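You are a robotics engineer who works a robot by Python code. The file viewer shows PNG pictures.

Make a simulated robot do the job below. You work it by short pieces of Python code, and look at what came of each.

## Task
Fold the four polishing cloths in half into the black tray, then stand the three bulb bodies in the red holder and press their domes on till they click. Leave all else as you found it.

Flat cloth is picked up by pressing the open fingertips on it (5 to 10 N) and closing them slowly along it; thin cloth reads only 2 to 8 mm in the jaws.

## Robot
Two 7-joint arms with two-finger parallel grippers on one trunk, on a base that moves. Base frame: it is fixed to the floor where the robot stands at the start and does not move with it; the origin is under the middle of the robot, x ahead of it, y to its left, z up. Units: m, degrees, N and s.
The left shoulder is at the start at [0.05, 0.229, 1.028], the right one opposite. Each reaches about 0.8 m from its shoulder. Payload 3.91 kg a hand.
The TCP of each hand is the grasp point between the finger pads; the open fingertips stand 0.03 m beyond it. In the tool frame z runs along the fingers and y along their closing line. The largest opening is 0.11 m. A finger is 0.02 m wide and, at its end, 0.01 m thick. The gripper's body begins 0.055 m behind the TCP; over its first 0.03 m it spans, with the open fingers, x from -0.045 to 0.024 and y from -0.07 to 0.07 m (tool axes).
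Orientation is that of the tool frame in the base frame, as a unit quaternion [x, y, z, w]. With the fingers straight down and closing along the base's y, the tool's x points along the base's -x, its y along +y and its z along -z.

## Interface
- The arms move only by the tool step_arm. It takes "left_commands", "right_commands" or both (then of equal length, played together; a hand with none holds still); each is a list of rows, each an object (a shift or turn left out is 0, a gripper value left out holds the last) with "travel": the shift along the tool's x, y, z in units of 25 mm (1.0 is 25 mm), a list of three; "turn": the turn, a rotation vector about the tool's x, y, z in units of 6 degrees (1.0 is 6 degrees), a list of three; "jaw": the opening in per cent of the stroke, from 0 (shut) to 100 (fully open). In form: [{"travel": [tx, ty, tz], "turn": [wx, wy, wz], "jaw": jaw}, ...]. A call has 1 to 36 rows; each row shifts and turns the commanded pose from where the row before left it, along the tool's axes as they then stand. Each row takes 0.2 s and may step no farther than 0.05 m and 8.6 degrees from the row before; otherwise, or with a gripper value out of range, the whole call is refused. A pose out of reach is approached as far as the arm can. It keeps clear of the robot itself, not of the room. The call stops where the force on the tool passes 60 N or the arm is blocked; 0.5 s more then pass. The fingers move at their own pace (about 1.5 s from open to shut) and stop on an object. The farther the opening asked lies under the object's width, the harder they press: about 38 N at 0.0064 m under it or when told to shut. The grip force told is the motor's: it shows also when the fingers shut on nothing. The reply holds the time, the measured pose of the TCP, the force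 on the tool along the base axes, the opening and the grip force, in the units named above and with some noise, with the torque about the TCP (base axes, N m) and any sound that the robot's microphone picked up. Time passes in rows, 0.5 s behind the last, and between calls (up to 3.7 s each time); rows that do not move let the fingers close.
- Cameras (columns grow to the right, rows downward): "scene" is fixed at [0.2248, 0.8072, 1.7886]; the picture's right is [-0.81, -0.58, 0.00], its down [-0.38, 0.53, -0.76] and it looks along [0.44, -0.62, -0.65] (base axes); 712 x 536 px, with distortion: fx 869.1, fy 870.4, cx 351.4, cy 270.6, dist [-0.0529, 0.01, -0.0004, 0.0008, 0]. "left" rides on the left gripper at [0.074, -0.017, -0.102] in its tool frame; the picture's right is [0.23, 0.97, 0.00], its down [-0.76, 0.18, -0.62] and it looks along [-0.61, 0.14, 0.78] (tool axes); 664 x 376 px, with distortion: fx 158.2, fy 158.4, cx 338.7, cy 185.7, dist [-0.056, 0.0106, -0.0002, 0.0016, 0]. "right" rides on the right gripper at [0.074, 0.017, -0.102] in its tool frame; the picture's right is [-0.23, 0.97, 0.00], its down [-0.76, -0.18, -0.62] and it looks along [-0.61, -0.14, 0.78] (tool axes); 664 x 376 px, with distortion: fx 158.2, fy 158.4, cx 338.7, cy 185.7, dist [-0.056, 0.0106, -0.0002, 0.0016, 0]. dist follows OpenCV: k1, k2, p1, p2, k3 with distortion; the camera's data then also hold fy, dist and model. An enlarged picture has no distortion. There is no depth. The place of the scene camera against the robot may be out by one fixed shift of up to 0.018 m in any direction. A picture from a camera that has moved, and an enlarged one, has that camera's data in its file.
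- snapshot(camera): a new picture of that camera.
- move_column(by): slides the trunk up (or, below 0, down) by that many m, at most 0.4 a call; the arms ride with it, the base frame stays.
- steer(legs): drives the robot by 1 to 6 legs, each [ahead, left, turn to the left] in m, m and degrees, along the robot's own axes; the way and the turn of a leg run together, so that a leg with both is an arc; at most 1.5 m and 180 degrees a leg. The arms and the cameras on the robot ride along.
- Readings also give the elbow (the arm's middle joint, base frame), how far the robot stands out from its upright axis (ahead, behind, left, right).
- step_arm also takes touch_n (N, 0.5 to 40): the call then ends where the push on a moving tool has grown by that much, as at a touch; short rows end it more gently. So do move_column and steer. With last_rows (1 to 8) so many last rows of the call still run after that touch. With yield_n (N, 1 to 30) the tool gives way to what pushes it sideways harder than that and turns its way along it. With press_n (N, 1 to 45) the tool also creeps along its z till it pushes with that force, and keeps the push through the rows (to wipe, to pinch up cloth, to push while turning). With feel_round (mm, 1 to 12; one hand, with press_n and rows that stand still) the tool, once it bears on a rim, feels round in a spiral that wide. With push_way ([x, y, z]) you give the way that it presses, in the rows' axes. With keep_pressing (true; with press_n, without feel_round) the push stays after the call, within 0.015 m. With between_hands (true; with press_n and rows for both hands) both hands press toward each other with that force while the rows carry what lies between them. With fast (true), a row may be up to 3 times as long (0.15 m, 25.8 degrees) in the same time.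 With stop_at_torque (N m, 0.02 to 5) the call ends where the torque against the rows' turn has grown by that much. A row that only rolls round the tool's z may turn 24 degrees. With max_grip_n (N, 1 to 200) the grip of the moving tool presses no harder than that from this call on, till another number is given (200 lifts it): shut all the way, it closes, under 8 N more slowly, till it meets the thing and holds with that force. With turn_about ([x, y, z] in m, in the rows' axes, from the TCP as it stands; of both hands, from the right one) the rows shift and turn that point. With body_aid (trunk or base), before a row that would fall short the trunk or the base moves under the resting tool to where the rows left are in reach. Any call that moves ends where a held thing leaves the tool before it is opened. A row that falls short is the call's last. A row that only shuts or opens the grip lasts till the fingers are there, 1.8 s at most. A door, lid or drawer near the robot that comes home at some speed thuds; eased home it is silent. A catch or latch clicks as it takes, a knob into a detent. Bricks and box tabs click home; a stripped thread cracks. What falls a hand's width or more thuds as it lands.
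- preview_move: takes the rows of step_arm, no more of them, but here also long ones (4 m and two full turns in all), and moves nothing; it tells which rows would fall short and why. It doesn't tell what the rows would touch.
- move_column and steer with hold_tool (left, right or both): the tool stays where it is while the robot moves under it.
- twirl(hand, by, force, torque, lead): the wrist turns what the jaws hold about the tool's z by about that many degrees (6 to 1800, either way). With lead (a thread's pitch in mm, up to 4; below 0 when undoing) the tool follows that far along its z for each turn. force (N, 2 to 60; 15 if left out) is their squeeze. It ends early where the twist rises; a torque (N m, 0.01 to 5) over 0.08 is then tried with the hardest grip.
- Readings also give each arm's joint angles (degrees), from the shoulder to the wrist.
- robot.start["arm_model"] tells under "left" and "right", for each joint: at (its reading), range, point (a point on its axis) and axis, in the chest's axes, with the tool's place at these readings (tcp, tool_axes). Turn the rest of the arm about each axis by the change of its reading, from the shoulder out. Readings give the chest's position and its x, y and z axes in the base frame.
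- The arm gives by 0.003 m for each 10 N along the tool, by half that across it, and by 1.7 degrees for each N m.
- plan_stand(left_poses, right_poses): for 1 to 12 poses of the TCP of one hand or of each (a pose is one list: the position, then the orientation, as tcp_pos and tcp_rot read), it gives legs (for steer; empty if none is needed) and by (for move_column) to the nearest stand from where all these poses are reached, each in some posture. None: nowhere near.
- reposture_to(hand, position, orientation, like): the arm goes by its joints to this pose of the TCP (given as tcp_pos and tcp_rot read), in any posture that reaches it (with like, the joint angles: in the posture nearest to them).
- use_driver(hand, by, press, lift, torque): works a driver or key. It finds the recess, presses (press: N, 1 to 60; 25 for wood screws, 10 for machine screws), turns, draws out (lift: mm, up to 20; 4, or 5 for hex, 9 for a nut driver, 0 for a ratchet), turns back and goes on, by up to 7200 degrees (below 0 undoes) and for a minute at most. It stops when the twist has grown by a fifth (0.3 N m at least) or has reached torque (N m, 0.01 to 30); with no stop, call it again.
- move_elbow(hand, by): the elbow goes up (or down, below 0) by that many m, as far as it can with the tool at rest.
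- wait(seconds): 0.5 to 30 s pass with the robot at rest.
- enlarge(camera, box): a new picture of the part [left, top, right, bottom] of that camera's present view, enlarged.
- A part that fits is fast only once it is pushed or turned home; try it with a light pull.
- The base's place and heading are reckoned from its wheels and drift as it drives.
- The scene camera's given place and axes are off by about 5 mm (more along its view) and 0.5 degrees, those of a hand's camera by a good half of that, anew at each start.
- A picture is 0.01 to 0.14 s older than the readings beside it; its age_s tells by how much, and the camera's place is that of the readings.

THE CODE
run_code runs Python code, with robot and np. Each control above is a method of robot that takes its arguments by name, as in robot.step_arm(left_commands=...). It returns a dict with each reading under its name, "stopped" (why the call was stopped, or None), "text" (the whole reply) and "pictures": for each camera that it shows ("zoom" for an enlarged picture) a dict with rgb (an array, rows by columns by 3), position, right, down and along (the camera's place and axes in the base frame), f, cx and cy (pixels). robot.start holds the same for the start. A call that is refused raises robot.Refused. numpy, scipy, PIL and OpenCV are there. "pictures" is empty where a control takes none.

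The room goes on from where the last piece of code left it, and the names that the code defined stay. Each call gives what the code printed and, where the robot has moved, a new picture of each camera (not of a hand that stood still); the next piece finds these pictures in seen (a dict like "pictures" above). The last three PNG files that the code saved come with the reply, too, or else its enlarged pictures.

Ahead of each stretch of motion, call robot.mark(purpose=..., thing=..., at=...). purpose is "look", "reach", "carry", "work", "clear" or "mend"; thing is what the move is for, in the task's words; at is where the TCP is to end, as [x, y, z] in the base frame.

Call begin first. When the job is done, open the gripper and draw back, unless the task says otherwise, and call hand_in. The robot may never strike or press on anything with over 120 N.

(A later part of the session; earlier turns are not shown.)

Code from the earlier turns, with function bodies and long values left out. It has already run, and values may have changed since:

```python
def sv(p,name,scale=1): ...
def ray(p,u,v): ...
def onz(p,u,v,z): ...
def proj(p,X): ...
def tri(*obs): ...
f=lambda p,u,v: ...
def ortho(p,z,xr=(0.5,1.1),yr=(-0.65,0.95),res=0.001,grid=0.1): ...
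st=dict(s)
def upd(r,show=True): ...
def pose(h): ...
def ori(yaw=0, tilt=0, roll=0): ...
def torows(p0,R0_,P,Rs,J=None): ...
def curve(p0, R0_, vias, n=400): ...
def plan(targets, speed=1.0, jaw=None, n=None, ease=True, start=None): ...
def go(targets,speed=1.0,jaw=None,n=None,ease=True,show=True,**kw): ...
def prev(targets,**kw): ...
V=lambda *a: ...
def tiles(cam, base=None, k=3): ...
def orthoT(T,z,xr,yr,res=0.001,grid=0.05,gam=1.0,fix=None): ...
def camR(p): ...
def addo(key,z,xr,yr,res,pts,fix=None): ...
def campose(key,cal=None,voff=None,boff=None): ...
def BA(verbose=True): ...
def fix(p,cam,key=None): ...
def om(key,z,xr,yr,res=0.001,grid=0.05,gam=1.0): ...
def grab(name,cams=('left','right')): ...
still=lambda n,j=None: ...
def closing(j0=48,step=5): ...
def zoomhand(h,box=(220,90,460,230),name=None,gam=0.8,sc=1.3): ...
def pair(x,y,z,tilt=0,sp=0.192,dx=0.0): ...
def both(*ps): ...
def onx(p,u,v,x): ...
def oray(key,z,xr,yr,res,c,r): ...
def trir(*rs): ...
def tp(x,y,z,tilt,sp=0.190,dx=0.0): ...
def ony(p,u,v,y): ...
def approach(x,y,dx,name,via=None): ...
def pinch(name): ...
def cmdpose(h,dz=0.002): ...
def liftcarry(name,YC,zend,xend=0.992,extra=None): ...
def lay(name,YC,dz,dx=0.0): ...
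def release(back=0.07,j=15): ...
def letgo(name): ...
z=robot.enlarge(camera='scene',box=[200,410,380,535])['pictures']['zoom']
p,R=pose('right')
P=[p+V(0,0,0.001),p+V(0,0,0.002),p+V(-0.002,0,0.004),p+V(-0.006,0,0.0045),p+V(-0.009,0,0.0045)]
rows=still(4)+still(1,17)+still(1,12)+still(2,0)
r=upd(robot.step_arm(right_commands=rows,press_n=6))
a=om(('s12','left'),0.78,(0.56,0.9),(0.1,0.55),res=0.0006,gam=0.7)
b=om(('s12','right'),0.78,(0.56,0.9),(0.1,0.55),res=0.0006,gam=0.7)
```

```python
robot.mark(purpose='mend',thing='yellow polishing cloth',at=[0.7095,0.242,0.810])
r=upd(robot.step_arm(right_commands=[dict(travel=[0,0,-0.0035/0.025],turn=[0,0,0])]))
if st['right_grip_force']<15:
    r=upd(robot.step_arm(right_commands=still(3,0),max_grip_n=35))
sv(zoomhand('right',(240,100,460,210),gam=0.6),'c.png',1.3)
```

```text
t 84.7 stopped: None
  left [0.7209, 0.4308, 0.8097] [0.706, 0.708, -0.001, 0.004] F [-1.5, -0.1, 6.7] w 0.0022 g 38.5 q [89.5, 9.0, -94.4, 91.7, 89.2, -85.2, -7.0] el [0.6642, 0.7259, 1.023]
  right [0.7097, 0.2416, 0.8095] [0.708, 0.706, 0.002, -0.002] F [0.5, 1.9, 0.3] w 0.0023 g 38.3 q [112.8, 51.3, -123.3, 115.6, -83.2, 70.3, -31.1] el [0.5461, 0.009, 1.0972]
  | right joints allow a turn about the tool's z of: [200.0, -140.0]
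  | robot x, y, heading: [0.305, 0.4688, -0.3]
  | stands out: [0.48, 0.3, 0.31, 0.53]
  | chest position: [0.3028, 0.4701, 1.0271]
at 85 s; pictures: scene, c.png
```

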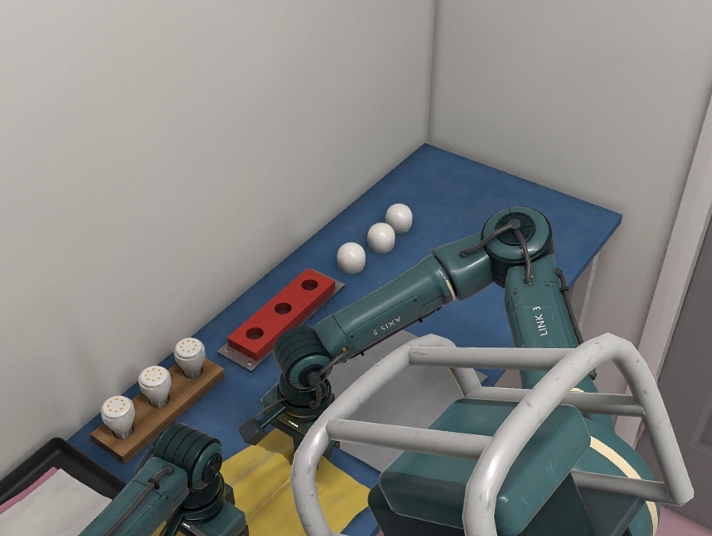

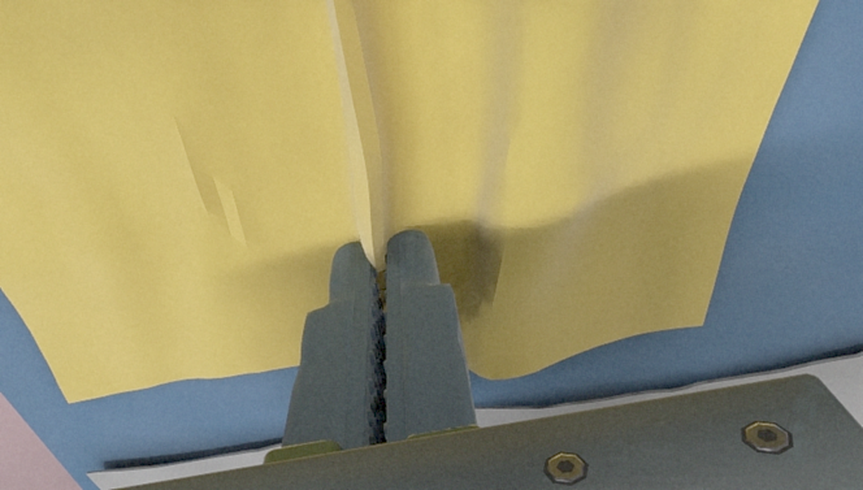

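```python
grab('s13',('right',))
b=om(('s13','right'),0.78,(0.56,0.9),(0.1,0.4),res=0.0005,gam=0.7);sv(b,'a.png')
z=robot.enlarge(camera='scene',box=[210,410,330,500])['pictures']['zoom'];sv(z,'b.png',1.3)
```

```text
at 85 s; pictures: a.png, b.png
```

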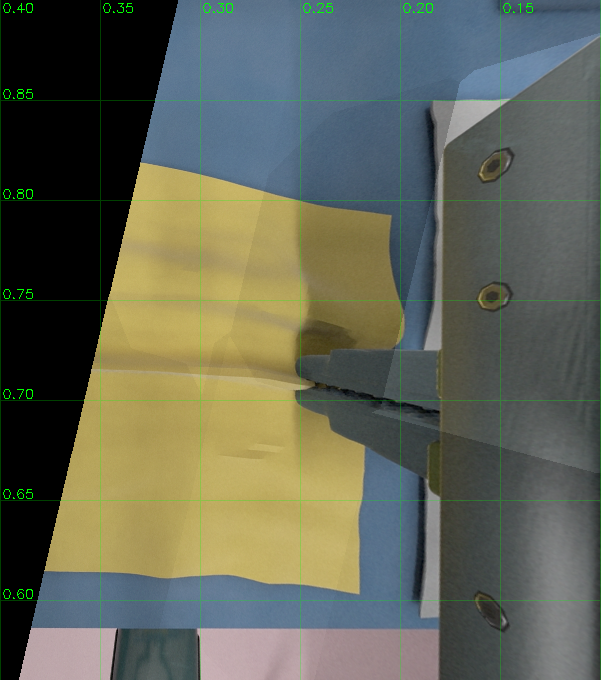

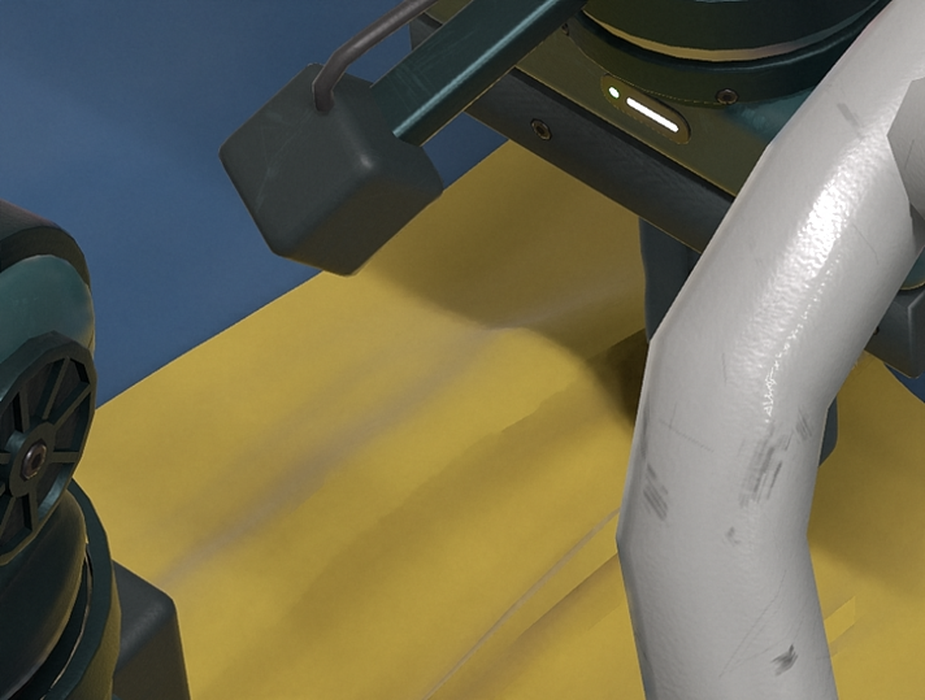

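```python
tg=both(pair(0.716,0.3362,0.865,0,0.189,0.009),pair(0.722,0.340,0.935,0,0.189,0.002),pair(0.74,0.37,0.968,0,0.189,0))
robot.mark(purpose='carry',thing='yellow polishing cloth',at=tg['left'][-1][0].tolist())
c=plan(tg,speed=0.55,start={'left':cmdpose('left'),'right':pose('right')})
upd(robot.step_arm(**c))
sv(np.vstack([zoomhand('left',(280,70,420,180),gam=0.6),zoomhand('right',(200,0,460,200),gam=0.6)]),'a.png',1.2)
z=robot.enlarge(camera='scene',box=[110,380,330,535])['pictures']['zoom'];sv(z,'b.png',1.5)
```

```text
t 87.4 stopped: None
  left [0.7408, 0.4637, 0.9678] [0.709, 0.705, 0.0, -0.001] F [-0.5, -0.2, -0.3] w 0.0022 g 38.4 q [103.0, 12.5, -83.0, 86.8, 102.4, -100.4, -13.8] el [0.6531, 0.7449, 1.1001]
  right [0.7401, 0.2763, 0.9682] [0.708, 0.706, -0.001, 0.001] F [-0.2, 0.0, -0.1] w 0.0023 g 37.6 q [125.5, 42.8, -112.1, 103.1, -64.6, 87.9, -35.4] el [0.5508, 0.043, 1.1612]
  | left joints allow a turn about the tool's z of: [160.0, -190.0]
  | right joints allow a turn about the tool's z of: [220.0, -140.0]
  | robot x, y, heading: [0.305, 0.4688, -0.3]
  | stands out: [0.5, 0.3, 0.34, 0.5]
  | chest position: [0.3035, 0.47, 1.0282]
at 88 s; pictures: scene, right, left, a.png, b.png
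```

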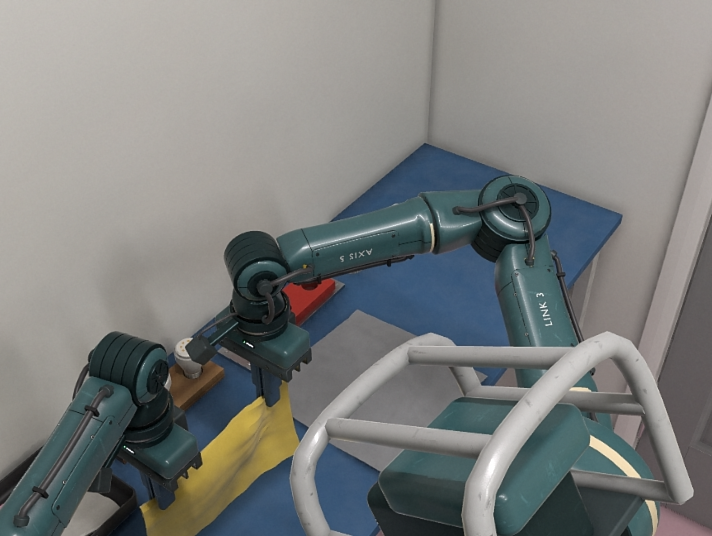

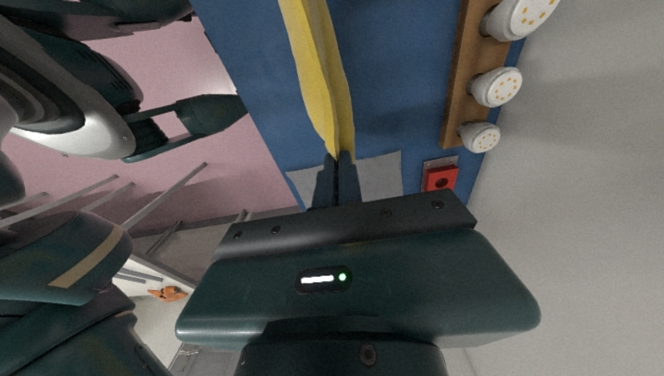

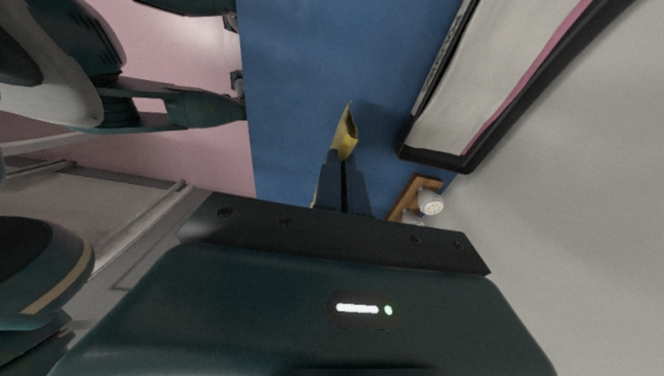

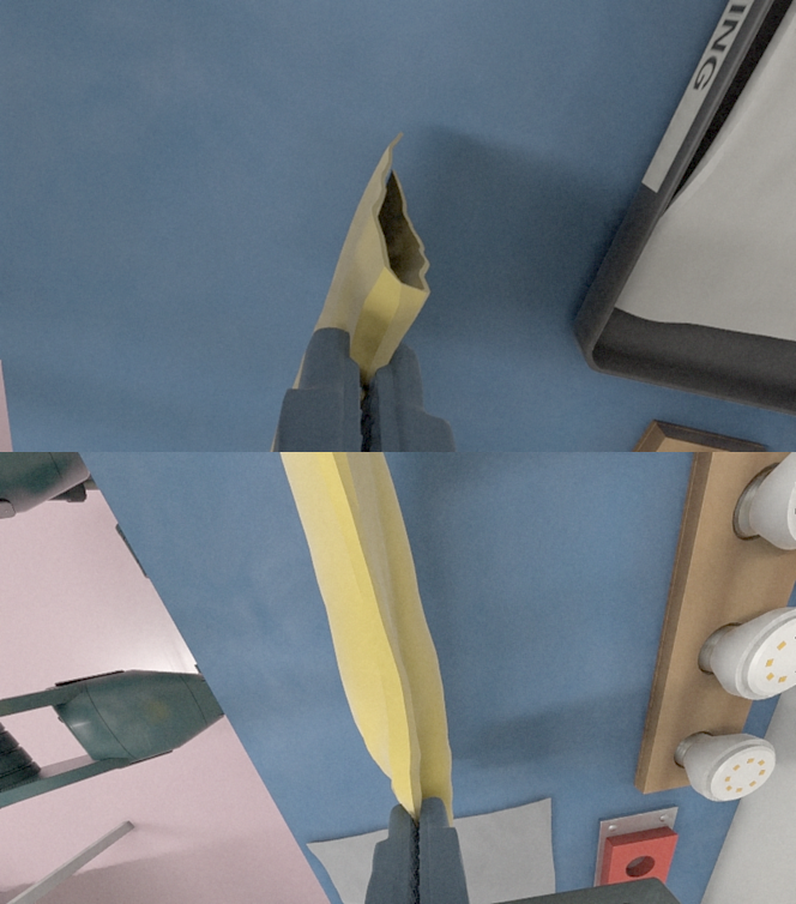

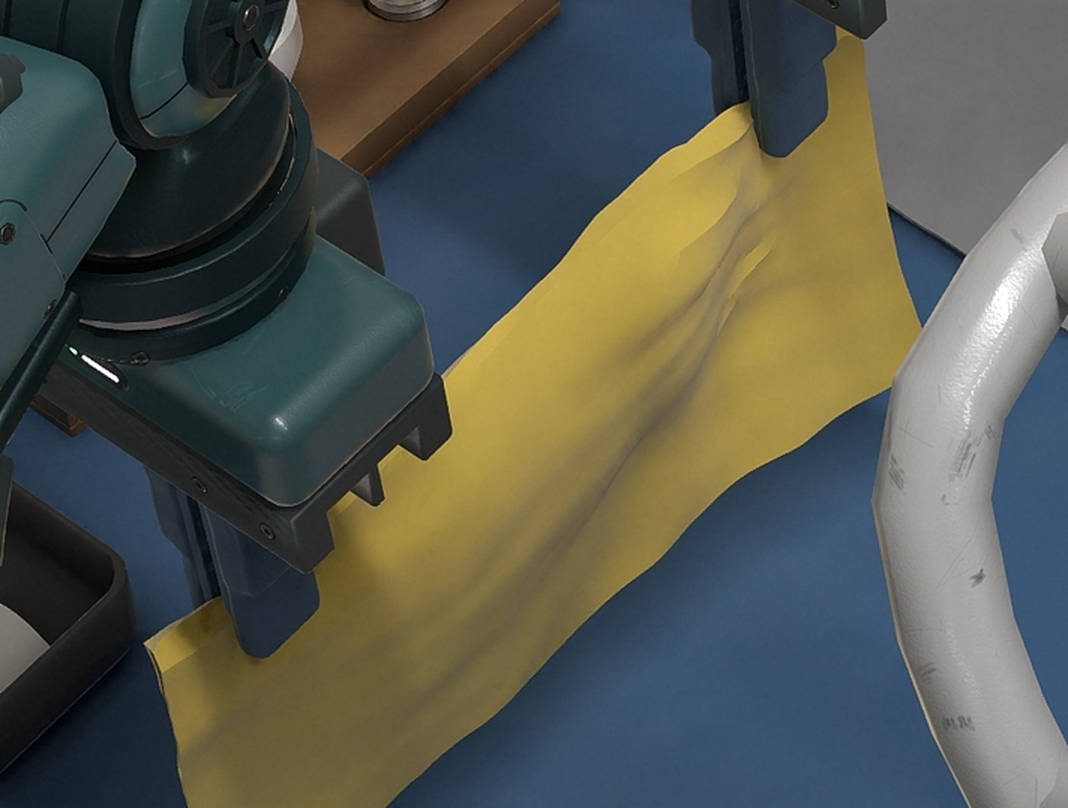

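```python
sp=0.1885;YC=0.573
tg=both(tp(0.81,0.52,0.948,14,sp),tp(0.915,YC,0.945,30,sp),tp(0.998,YC,0.918,37,sp))
robot.mark(purpose='carry',thing='yellow polishing cloth',at=tg['left'][-1][0].tolist())
go(tg,speed=0.58)
sv(np.vstack([zoomhand('left',(220,40,420,170),gam=0.6),zoomhand('right',(180,0,460,200),gam=0.6)]),'a.png',1.2)
z=robot.enlarge(camera='scene',box=[0,400,145,535])['pictures']['zoom'];sv(z,'b.png',1)
```

```text
t 91.7 stopped: None
  left [0.9802, 0.6678, 0.9417] [0.671, 0.669, 0.228, 0.224] F [0.2, -0.6, -0.4] w 0.0022 g 38.2 q [95.2, 32.2, -86.4, 72.5, 67.1, -69.6, -46.4] el [0.627, 0.8462, 1.0531]
  right [0.9796, 0.4797, 0.9405] [0.669, 0.673, 0.222, 0.224] F [-0.1, 0.7, -0.1] w 0.0023 g 37.9 q [108.8, -3.1, -115.8, 49.9, -88.5, 59.6, -33.8] el [0.647, 0.2741, 1.1181]
  | left joints allow a turn about the tool's z of: [130.0, -280.0]
  | right joints allow a turn about the tool's z of: [200.0, -130.0]
  | robot x, y, heading: [0.305, 0.4688, -0.3]
  | stands out: [0.7, 0.3, 0.44, 0.3]
  | chest position: [0.3036, 0.4703, 1.027]
at 92 s; pictures: scene, right, left, a.png, b.png
```

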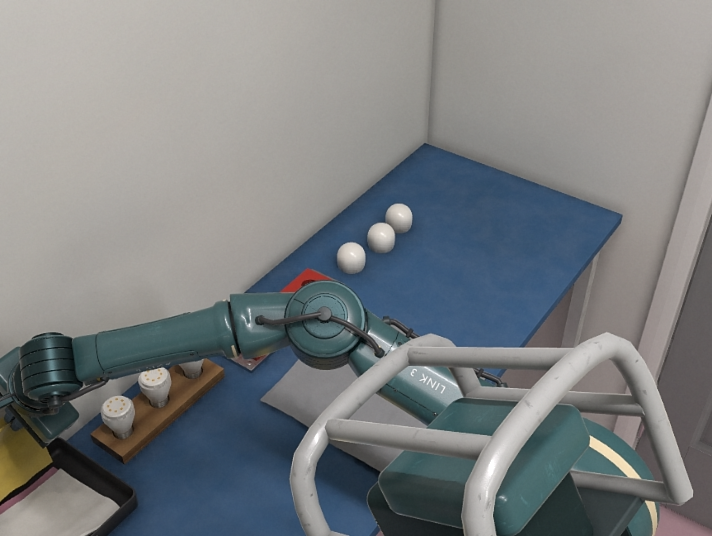

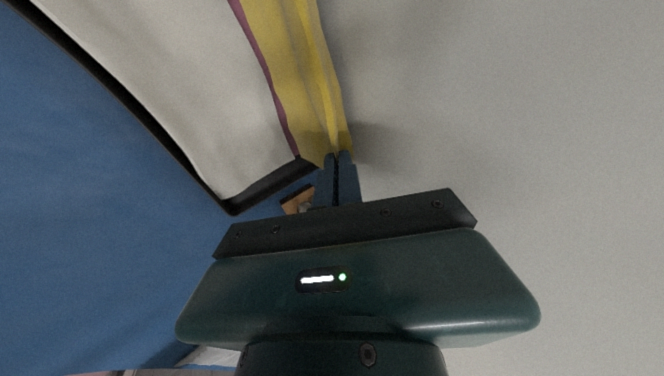

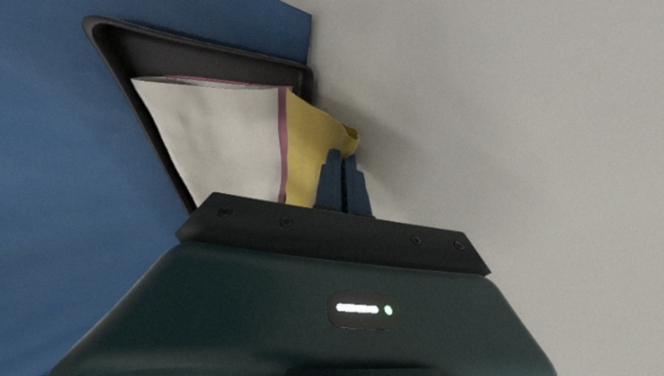

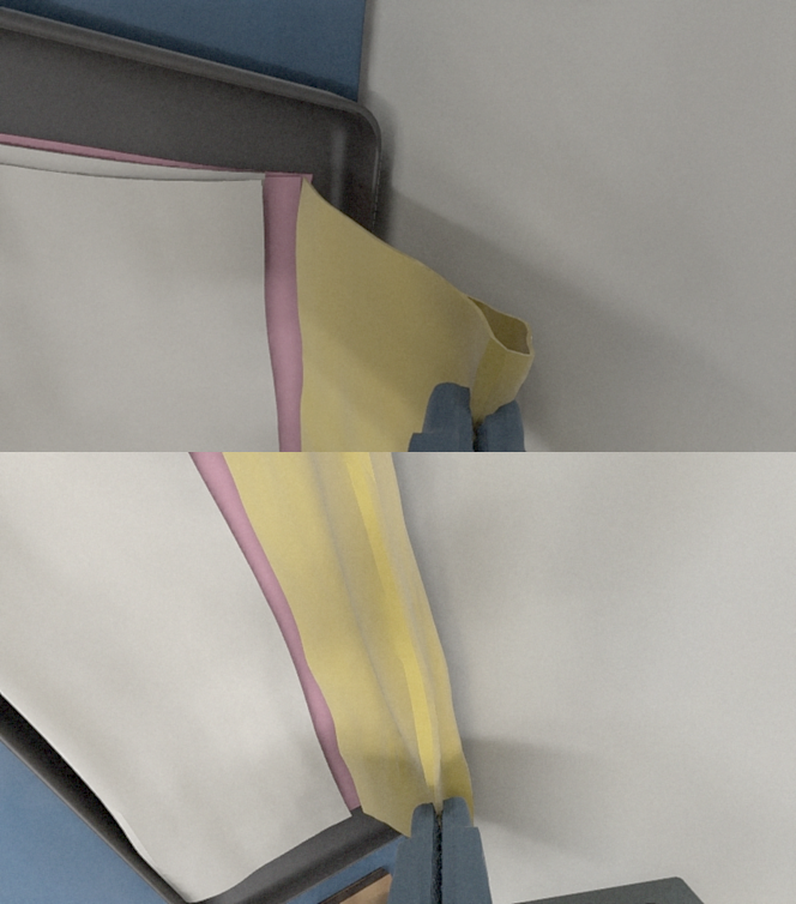

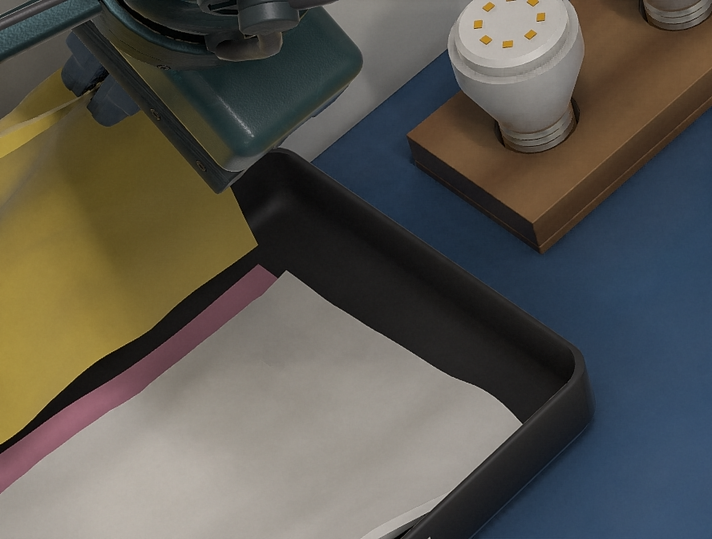

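```python
def lay(name,YC,dz,dx=0.0,skew=0.0):
    sp=pose('left')[0][1]-pose('right')[0][1]
    L=[(0.994,0.890,37),(0.977,0.878,37),(0.950,0.854,38),(0.921,0.826,40),(0.895,0.804,41)]
    tg=both(*[tp(x+dx,YC,z+dz,t,sp,-skew*i/4) for i,(x,z,t) in enumerate(L)])
    robot.mark(purpose='work',thing=name,at=tg['left'][-1][0].tolist())
    go(tg,speed=0.33)
    sv(np.vstack([zoomhand('left',(300,100,420,170),gam=0.6),zoomhand('right',(280,70,410,190),gam=0.6)]),'a.png',1.2)
    z=robot.enlarge(camera='scene',box=[0,430,145,535])['pictures']['zoom'];sv(z,'b.png',1)
lay('yellow polishing cloth',0.572,0.016,0.001,0.005)
```

```text
t 95.6 stopped: None
  left [0.8726, 0.6649, 0.8435] [0.664, 0.663, 0.245, 0.245] F [-0.1, -0.3, 0.0] w 0.0022 g 38.1 q [87.8, 47.3, -93.9, 106.3, 49.6, -66.7, -21.1] el [0.5798, 0.912, 1.0152]
  right [0.8787, 0.4775, 0.8426] [0.662, 0.662, 0.248, 0.248] F [-0.2, 0.6, 0.2] w 0.0023 g 37.8 q [112.8, 2.7, -126.8, 87.6, -111.1, 53.4, 7.8] el [0.6429, 0.2408, 1.1341]
  | left joints allow a turn about the tool's z of: [180.0, -270.0]
  | right joints allow a turn about the tool's z of: [200.0, -180.0]
  | robot x, y, heading: [0.305, 0.4688, -0.3]
  | stands out: [0.6, 0.3, 0.51, 0.3]
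  | chest position: [0.3032, 0.4701, 1.0247]
at 96 s; pictures: scene, right, left, a.png, b.png
```

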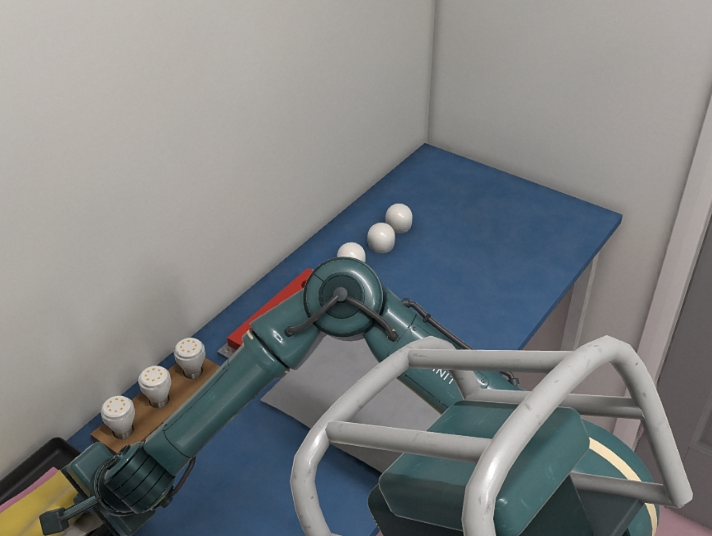

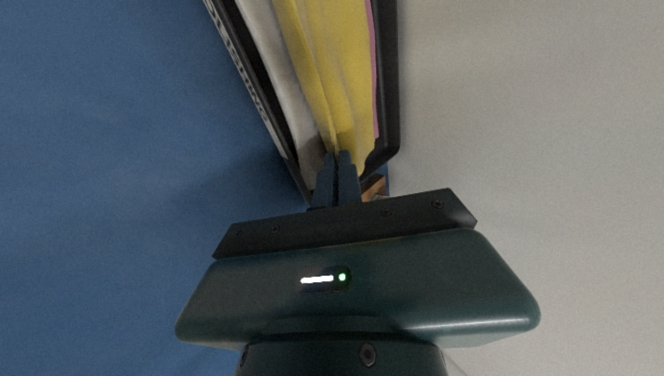

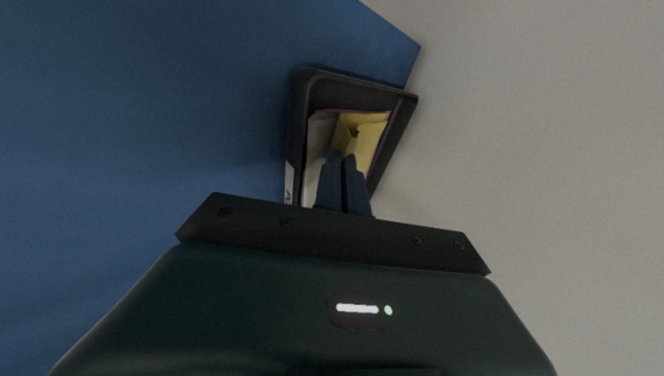

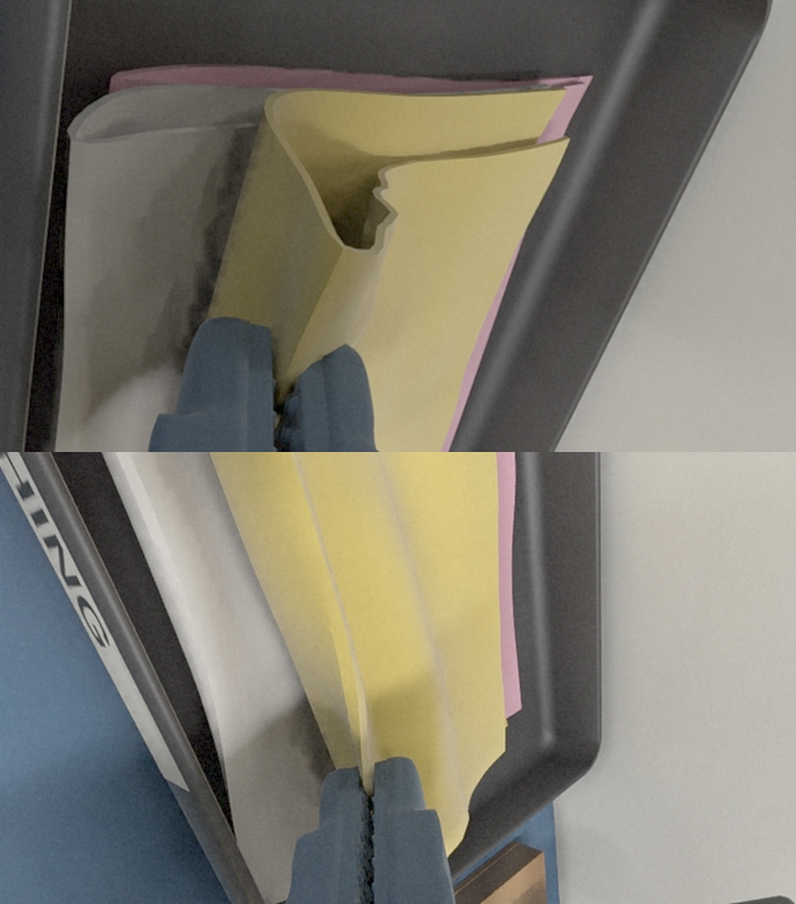

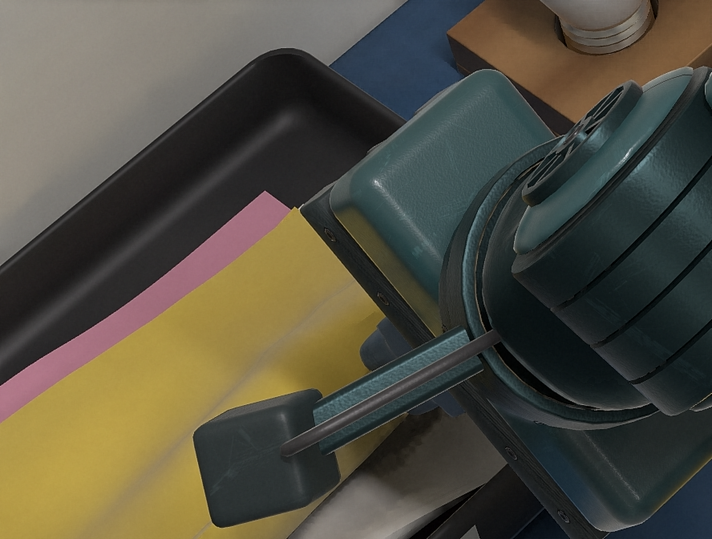

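```python
sp=pose('left')[0][1]-pose('right')[0][1]
tg=both(tp(0.886,0.5715,0.818,42,sp+0.0005,-0.004))
robot.mark(purpose='work',thing='yellow polishing cloth',at=tg['left'][-1][0].tolist())
go(tg,n=3)
sv(np.vstack([zoomhand('left',(300,100,420,170),gam=0.6),zoomhand('right',(280,70,410,190),gam=0.6)]),'a.png',1.2)
```

```text
t 96.7 stopped: None
  left [0.8635, 0.6653, 0.8402] [0.658, 0.663, 0.252, 0.255] F [-0.2, -0.8, 0.2] w 0.0022 g 38.1 q [86.8, 48.6, -94.1, 109.2, 46.3, -66.8, -18.2] el [0.5749, 0.9169, 1.011]
  right [0.8682, 0.4772, 0.8401] [0.66, 0.66, 0.255, 0.253] F [0.1, 1.1, -0.2] w 0.0023 g 38.1 q [113.3, 3.1, -127.2, 90.9, -114.1, 54.1, 11.9] el [0.6421, 0.2389, 1.136]
  | left joints allow a turn about the tool's z of: [180.0, -270.0]
  | right joints allow a turn about the tool's z of: [200.0, -190.0]
  | robot x, y, heading: [0.305, 0.4688, -0.3]
  | stands out: [0.59, 0.3, 0.51, 0.3]
  | chest position: [0.3033, 0.4701, 1.0248]
at 97 s; pictures: scene, right, left, a.png
```

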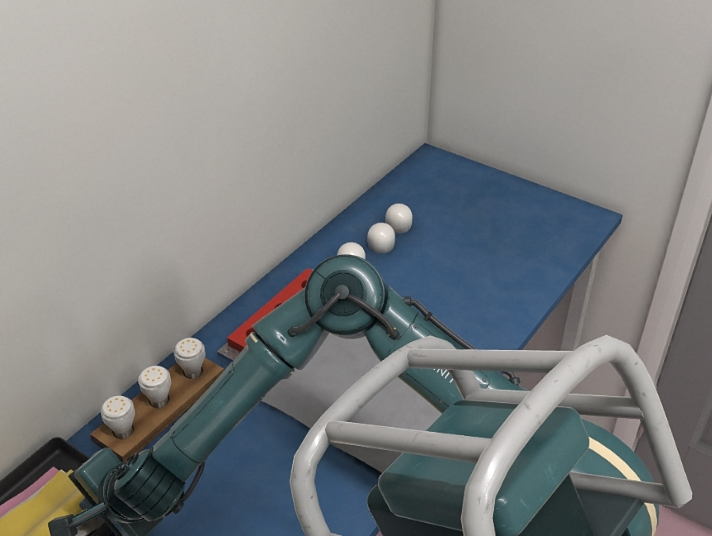

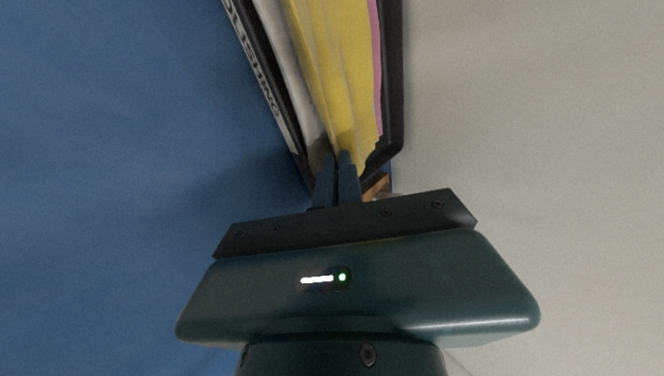

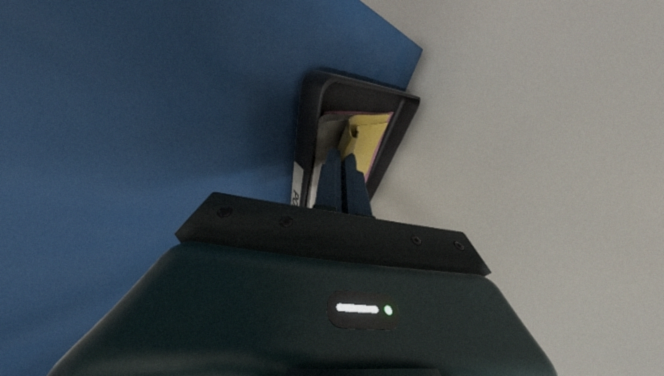

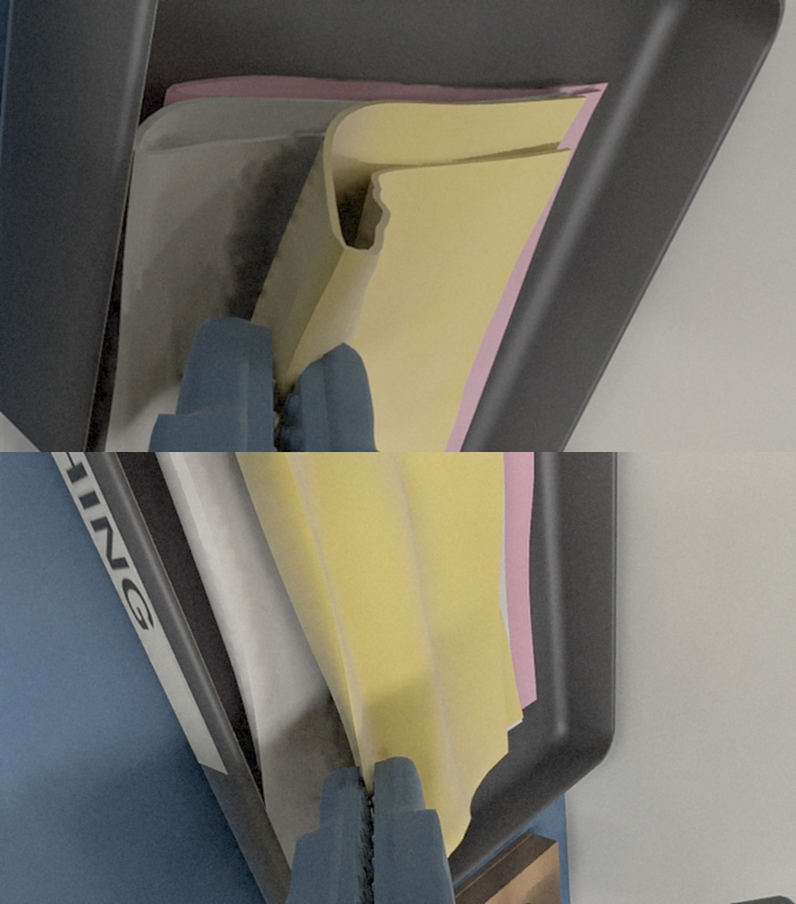

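```python
letgo('yellow polishing cloth')
grab('s14')
XR7,YR7=(0.82,1.06),(0.39,0.76)
a=om(('s14','left'),0.80,XR7,YR7,res=0.0005,gam=0.7);b=om(('s14','right'),0.80,XR7,YR7,res=0.0005,gam=0.7)
sv(np.hstack([a,b]),'c.png')
```

```text
t 98.6 stopped: None
  left [0.8228, 0.6658, 0.8977] [0.657, 0.662, 0.255, 0.256] F [-0.3, 0.2, 0.1] w 0.0162 g 0.1 q [92.2, 52.9, -90.3, 119.4, 52.1, -75.1, -17.7] el [0.558, 0.9331, 1.035]
  right [0.8275, 0.4774, 0.8977] [0.66, 0.66, 0.256, 0.253] F [0.0, 0.2, -0.3] w 0.0164 g 0.0 q [121.9, 6.0, -123.0, 100.7, -108.9, 59.0, 12.9] el [0.6209, 0.2241, 1.181]
  | left joints allow a turn about the tool's z of: [180.0, -270.0]
  | right joints allow a turn about the tool's z of: [200.0, -190.0]
  | robot x, y, heading: [0.305, 0.4688, -0.3]
  | stands out: [0.56, 0.3, 0.52, 0.3]
  | chest position: [0.3033, 0.4702, 1.0268]
at 99 s; pictures: scene, right, left, a.png, b.png, c.png
```

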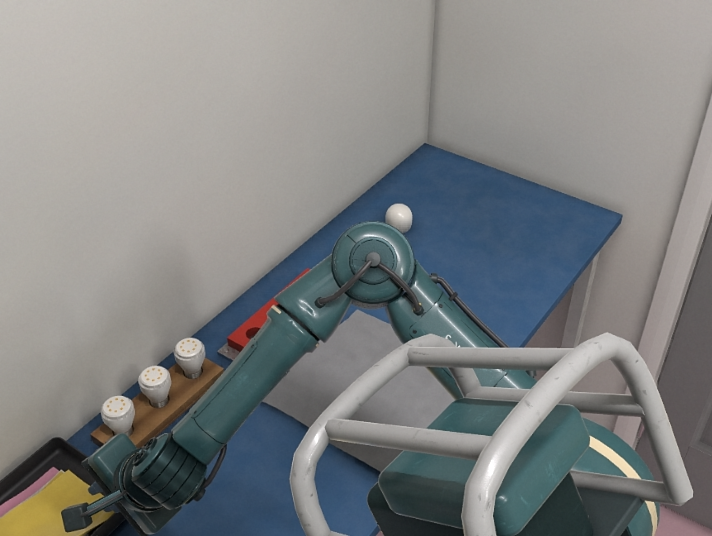

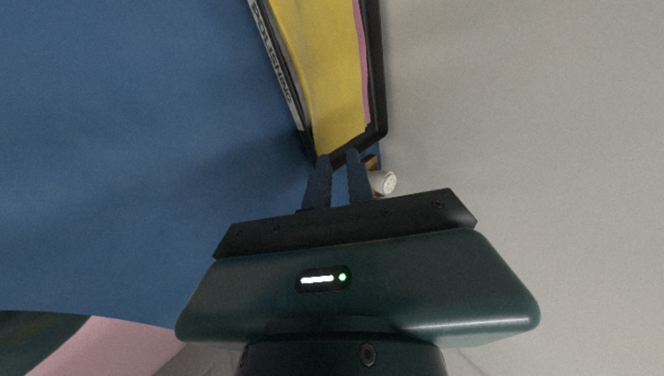

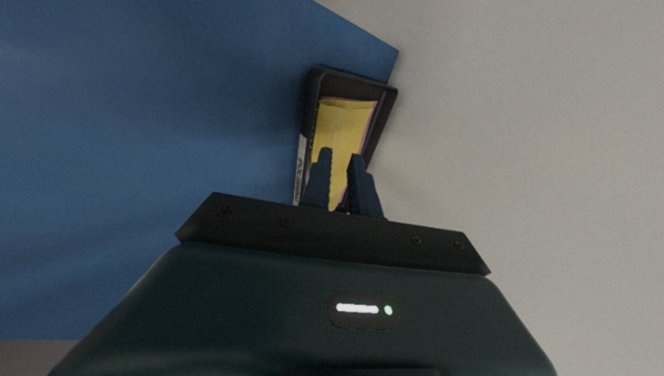

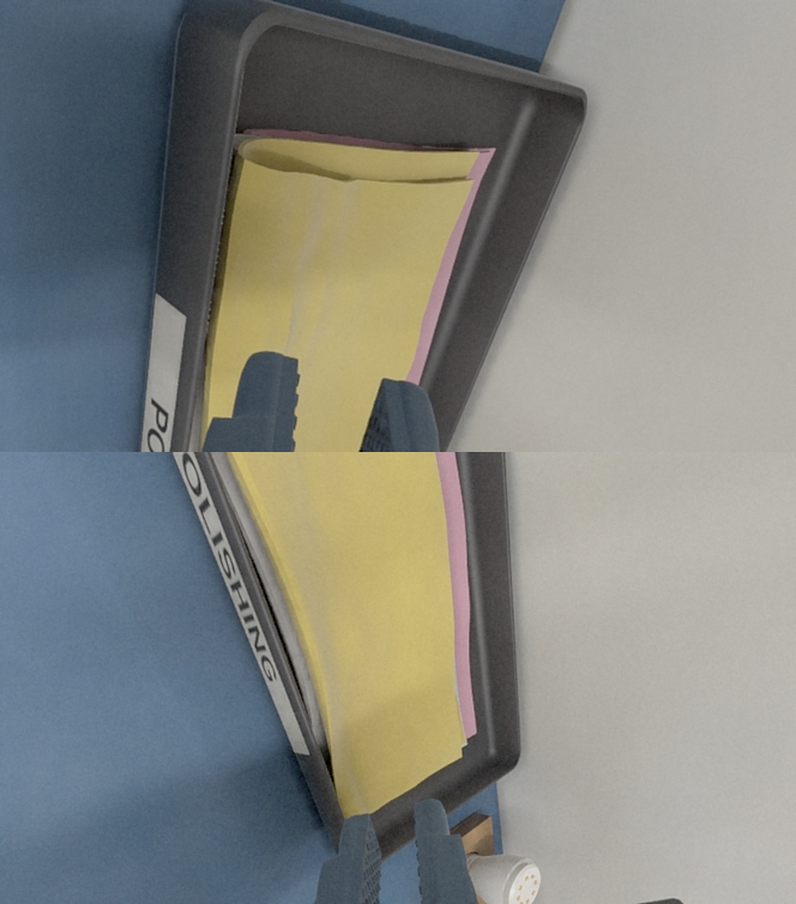

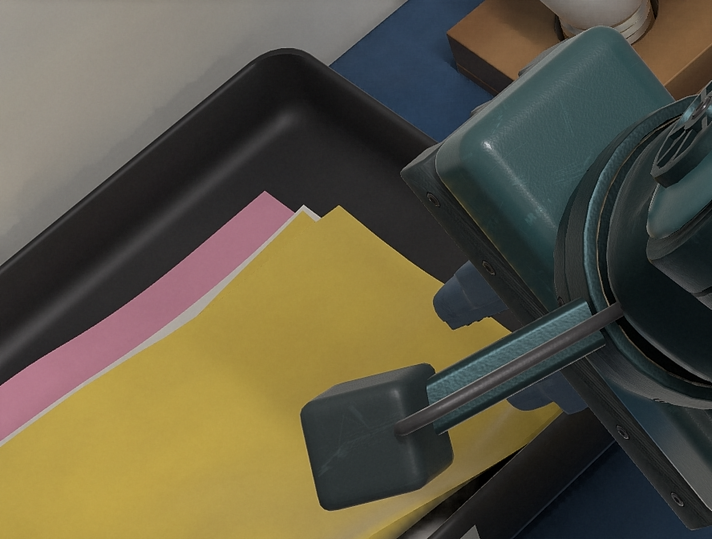

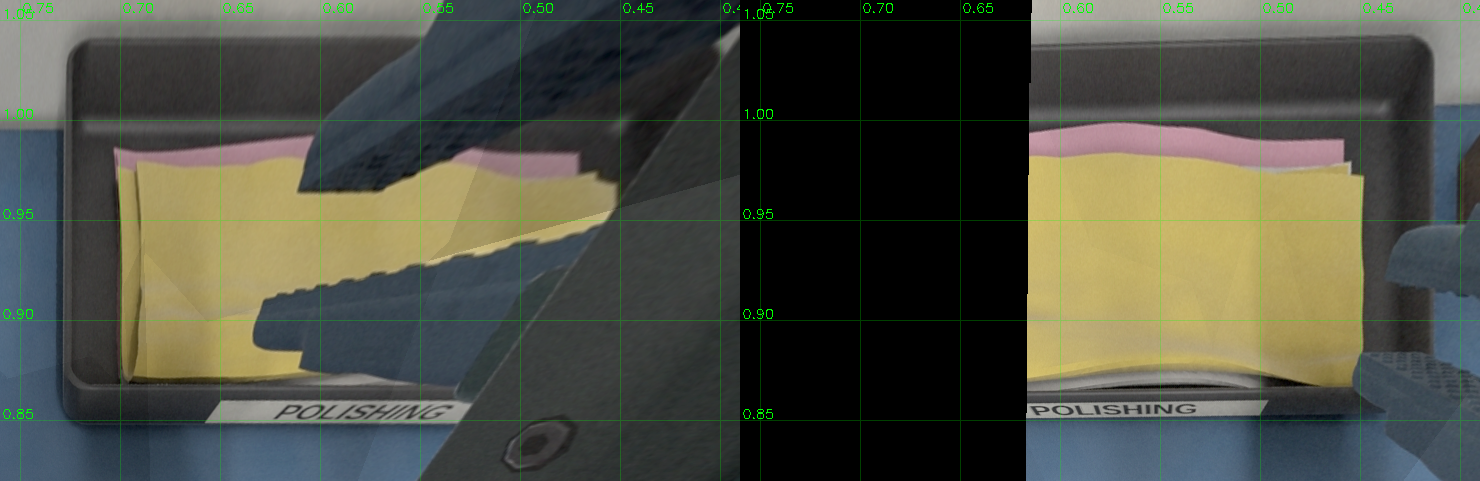

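```python
robot.mark(purpose='reach',thing='grey polishing cloth',at=[0.7215,0.158,0.81])
r=upd(robot.steer(legs=[[0,-0.22,0]]));STAND=3
tg=both(pair(0.77,0.20,0.90,18,0.19),pair(0.724,0.068,0.87,1,0.19))
go(tg,speed=0.8,jaw={'left':48,'right':48})
grab('s15')
a=om(('s15','left'),0.78,(0.56,0.9),(-0.12,0.26),res=0.0005,gam=0.7);b=om(('s15','right'),0.78,(0.56,0.9),(-0.12,0.26),res=0.0005,gam=0.7)
sv(np.hstack([a,b]),'a.png')
```

```text
t 101.1 stopped: None
  left [0.8225, 0.4549, 0.8973] [0.658, 0.662, 0.254, 0.255] F [-0.6, 0.0, -0.1] w 0.0162 g 0.0 q [92.1, 52.9, -90.4, 119.3, 52.1, -75.1, -17.7] el [0.5579, 0.722, 1.034]
  right [0.8271, 0.2668, 0.8975] [0.66, 0.66, 0.256, 0.252] F [0.2, 0.2, -0.3] w 0.0164 g 0.0 q [121.9, 6.0, -123.0, 100.7, -108.9, 59.0, 12.9] el [0.6211, 0.0129, 1.181]
  | robot x, y, heading: [0.3034, 0.2585, -0.3]
  | stands out: [0.56, 0.3, 0.52, 0.3]
  | chest position: [0.3028, 0.2589, 1.0271]
t 104.1 stopped: None
  left [0.7236, 0.1628, 0.87] [0.707, 0.707, 0.007, 0.007] F [-0.1, 0.3, 0.1] w 0.0533 g 0.0 q [90.4, -1.8, -84.6, 80.8, 88.5, -95.3, -7.3] el [0.6629, 0.456, 1.0319]
  right [0.7236, -0.0275, 0.8698] [0.708, 0.706, 0.005, 0.003] F [-0.2, 0.4, 0.1] w 0.0524 g 0.1 q [122.7, 59.0, -124.3, 111.8, -77.2, 78.5, -43.4] el [0.503, -0.2281, 1.112]
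  | left joints allow a turn about the tool's z of: [160.0, -180.0]
  | right joints allow a turn about the tool's z of: [220.0, -130.0]
  | robot x, y, heading: [0.3034, 0.2583, -0.3]
  | stands out: [0.48, 0.3, 0.3, 0.56]
  | chest position: [0.3028, 0.2585, 1.0276]
at 104 s; pictures: scene, right, left, a.png
```

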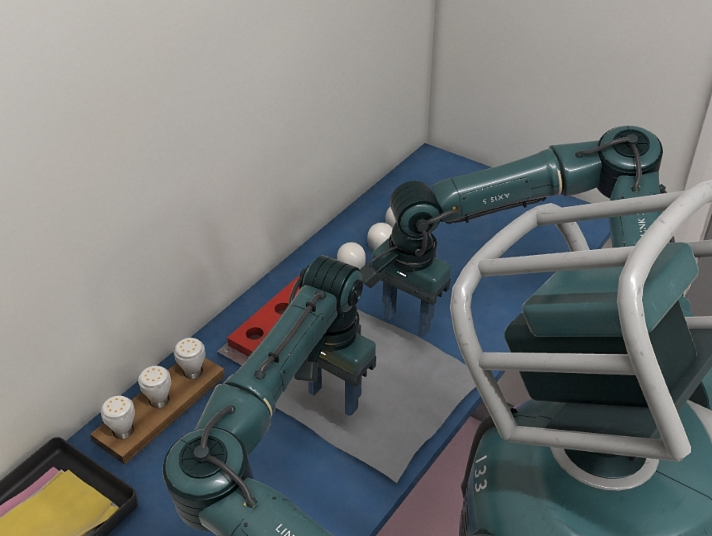

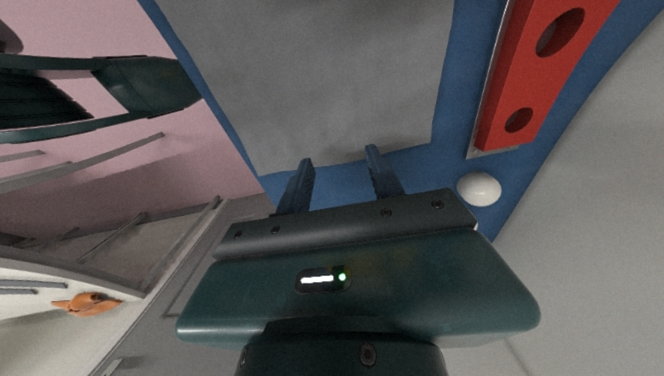

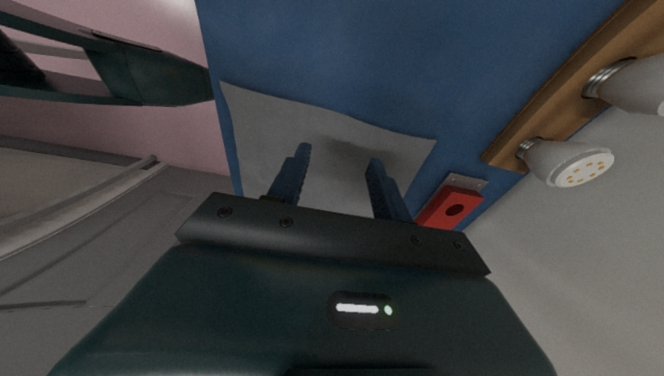

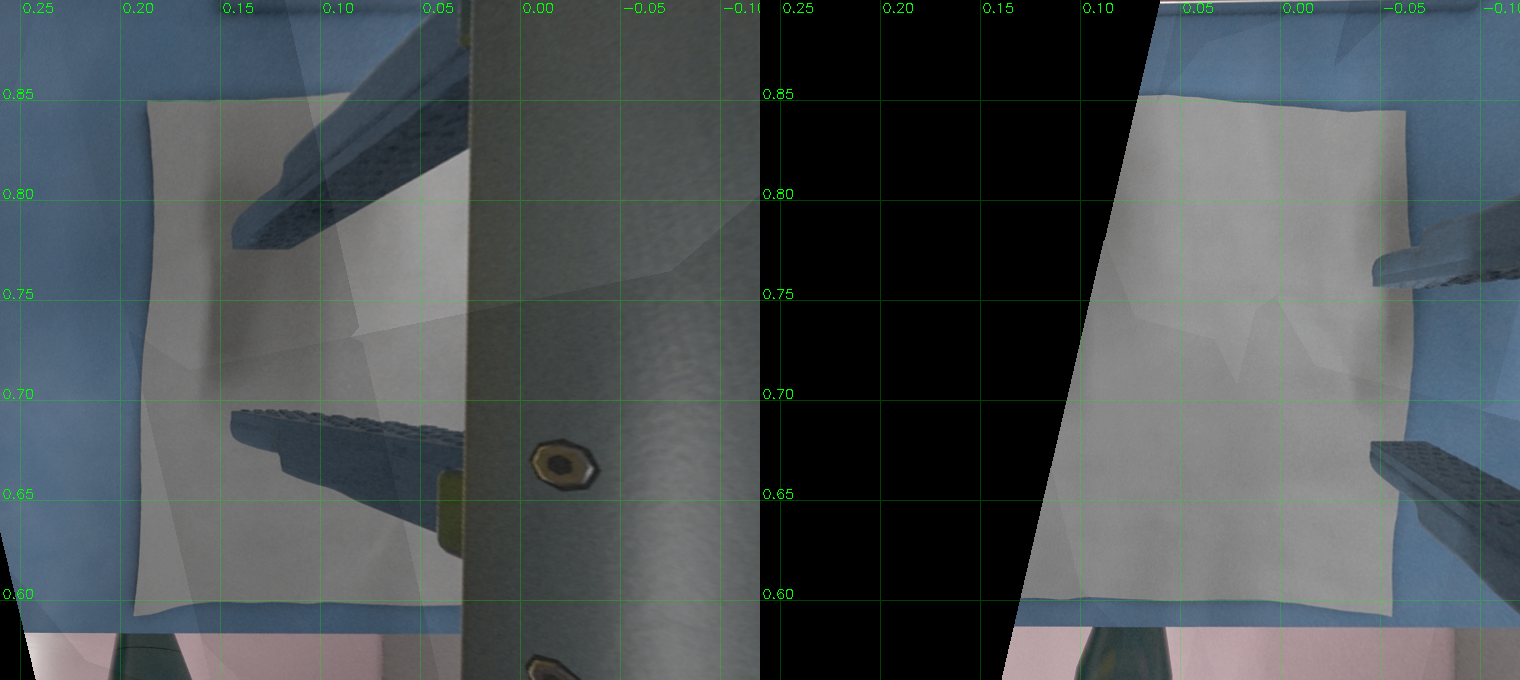

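```python
tg=both(pair(0.7207,0.061,0.816,0,0.19,0.002))
robot.mark(purpose='reach',thing='grey polishing cloth',at=tg['left'][-1][0].tolist())
go(tg,speed=0.6)
pinch('grey polishing cloth')
grab('s16')
a=om(('s16','left'),0.78,(0.56,0.9),(-0.12,0.26),res=0.0006,gam=0.7);b=om(('s16','right'),0.78,(0.56,0.9),(-0.12,0.26),res=0.0006,gam=0.7)
sv(np.hstack([a,b]),'b.png')
```

```text
t 105.6 stopped: None
  left [0.7221, 0.1556, 0.8153] [0.707, 0.707, -0.001, 0.001] F [-0.1, 0.0, -0.1] w 0.0533 g 0.1 q [85.0, -2.9, -88.0, 79.1, 84.7, -91.0, -8.0] el [0.6611, 0.451, 1.0011]
  right [0.7202, -0.0341, 0.8158] [0.705, 0.709, 0.001, 0.002] F [-0.2, -0.3, 0.3] w 0.0524 g 0.1 q [114.0, 60.5, -123.5, 112.3, -84.0, 74.2, -43.0] el [0.508, -0.233, 1.085]
  | left joints allow a turn about the tool's z of: [160.0, -180.0]
  | right joints allow a turn about the tool's z of: [210.0, -130.0]
  | robot x, y, heading: [0.3033, 0.2583, -0.3]
  | stands out: [0.48, 0.3, 0.3, 0.56]
  | chest position: [0.3027, 0.2585, 1.0269]
t 110.5 stopped: None
  left [0.7218, 0.1554, 0.8097] [0.707, 0.707, 0.002, 0.003] F [1.1, 0.2, 8.0] w 0.0023 g 21.9 q [84.4, -3.1, -88.4, 79.0, 83.8, -90.7, -7.9] el [0.6611, 0.4501, 0.9969]
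  right [0.719, -0.0336, 0.808] [0.705, 0.709, 0.002, 0.004] F [-3.1, 0.9, 6.9] w 0.0023 g 26.6 q [112.6, 60.5, -123.5, 112.4, -85.1, 73.2, -42.6] el [0.5091, -0.233, 1.0809]
  | left joints allow a turn about the tool's z of: [160.0, -180.0]
  | right joints allow a turn about the tool's z of: [210.0, -130.0]
  | robot x, y, heading: [0.3033, 0.2583, -0.3]
  | stands out: [0.48, 0.3, 0.3, 0.56]
  | chest position: [0.3019, 0.2589, 1.0268]
at 111 s; pictures: scene, right, left, a.png, b.png
```

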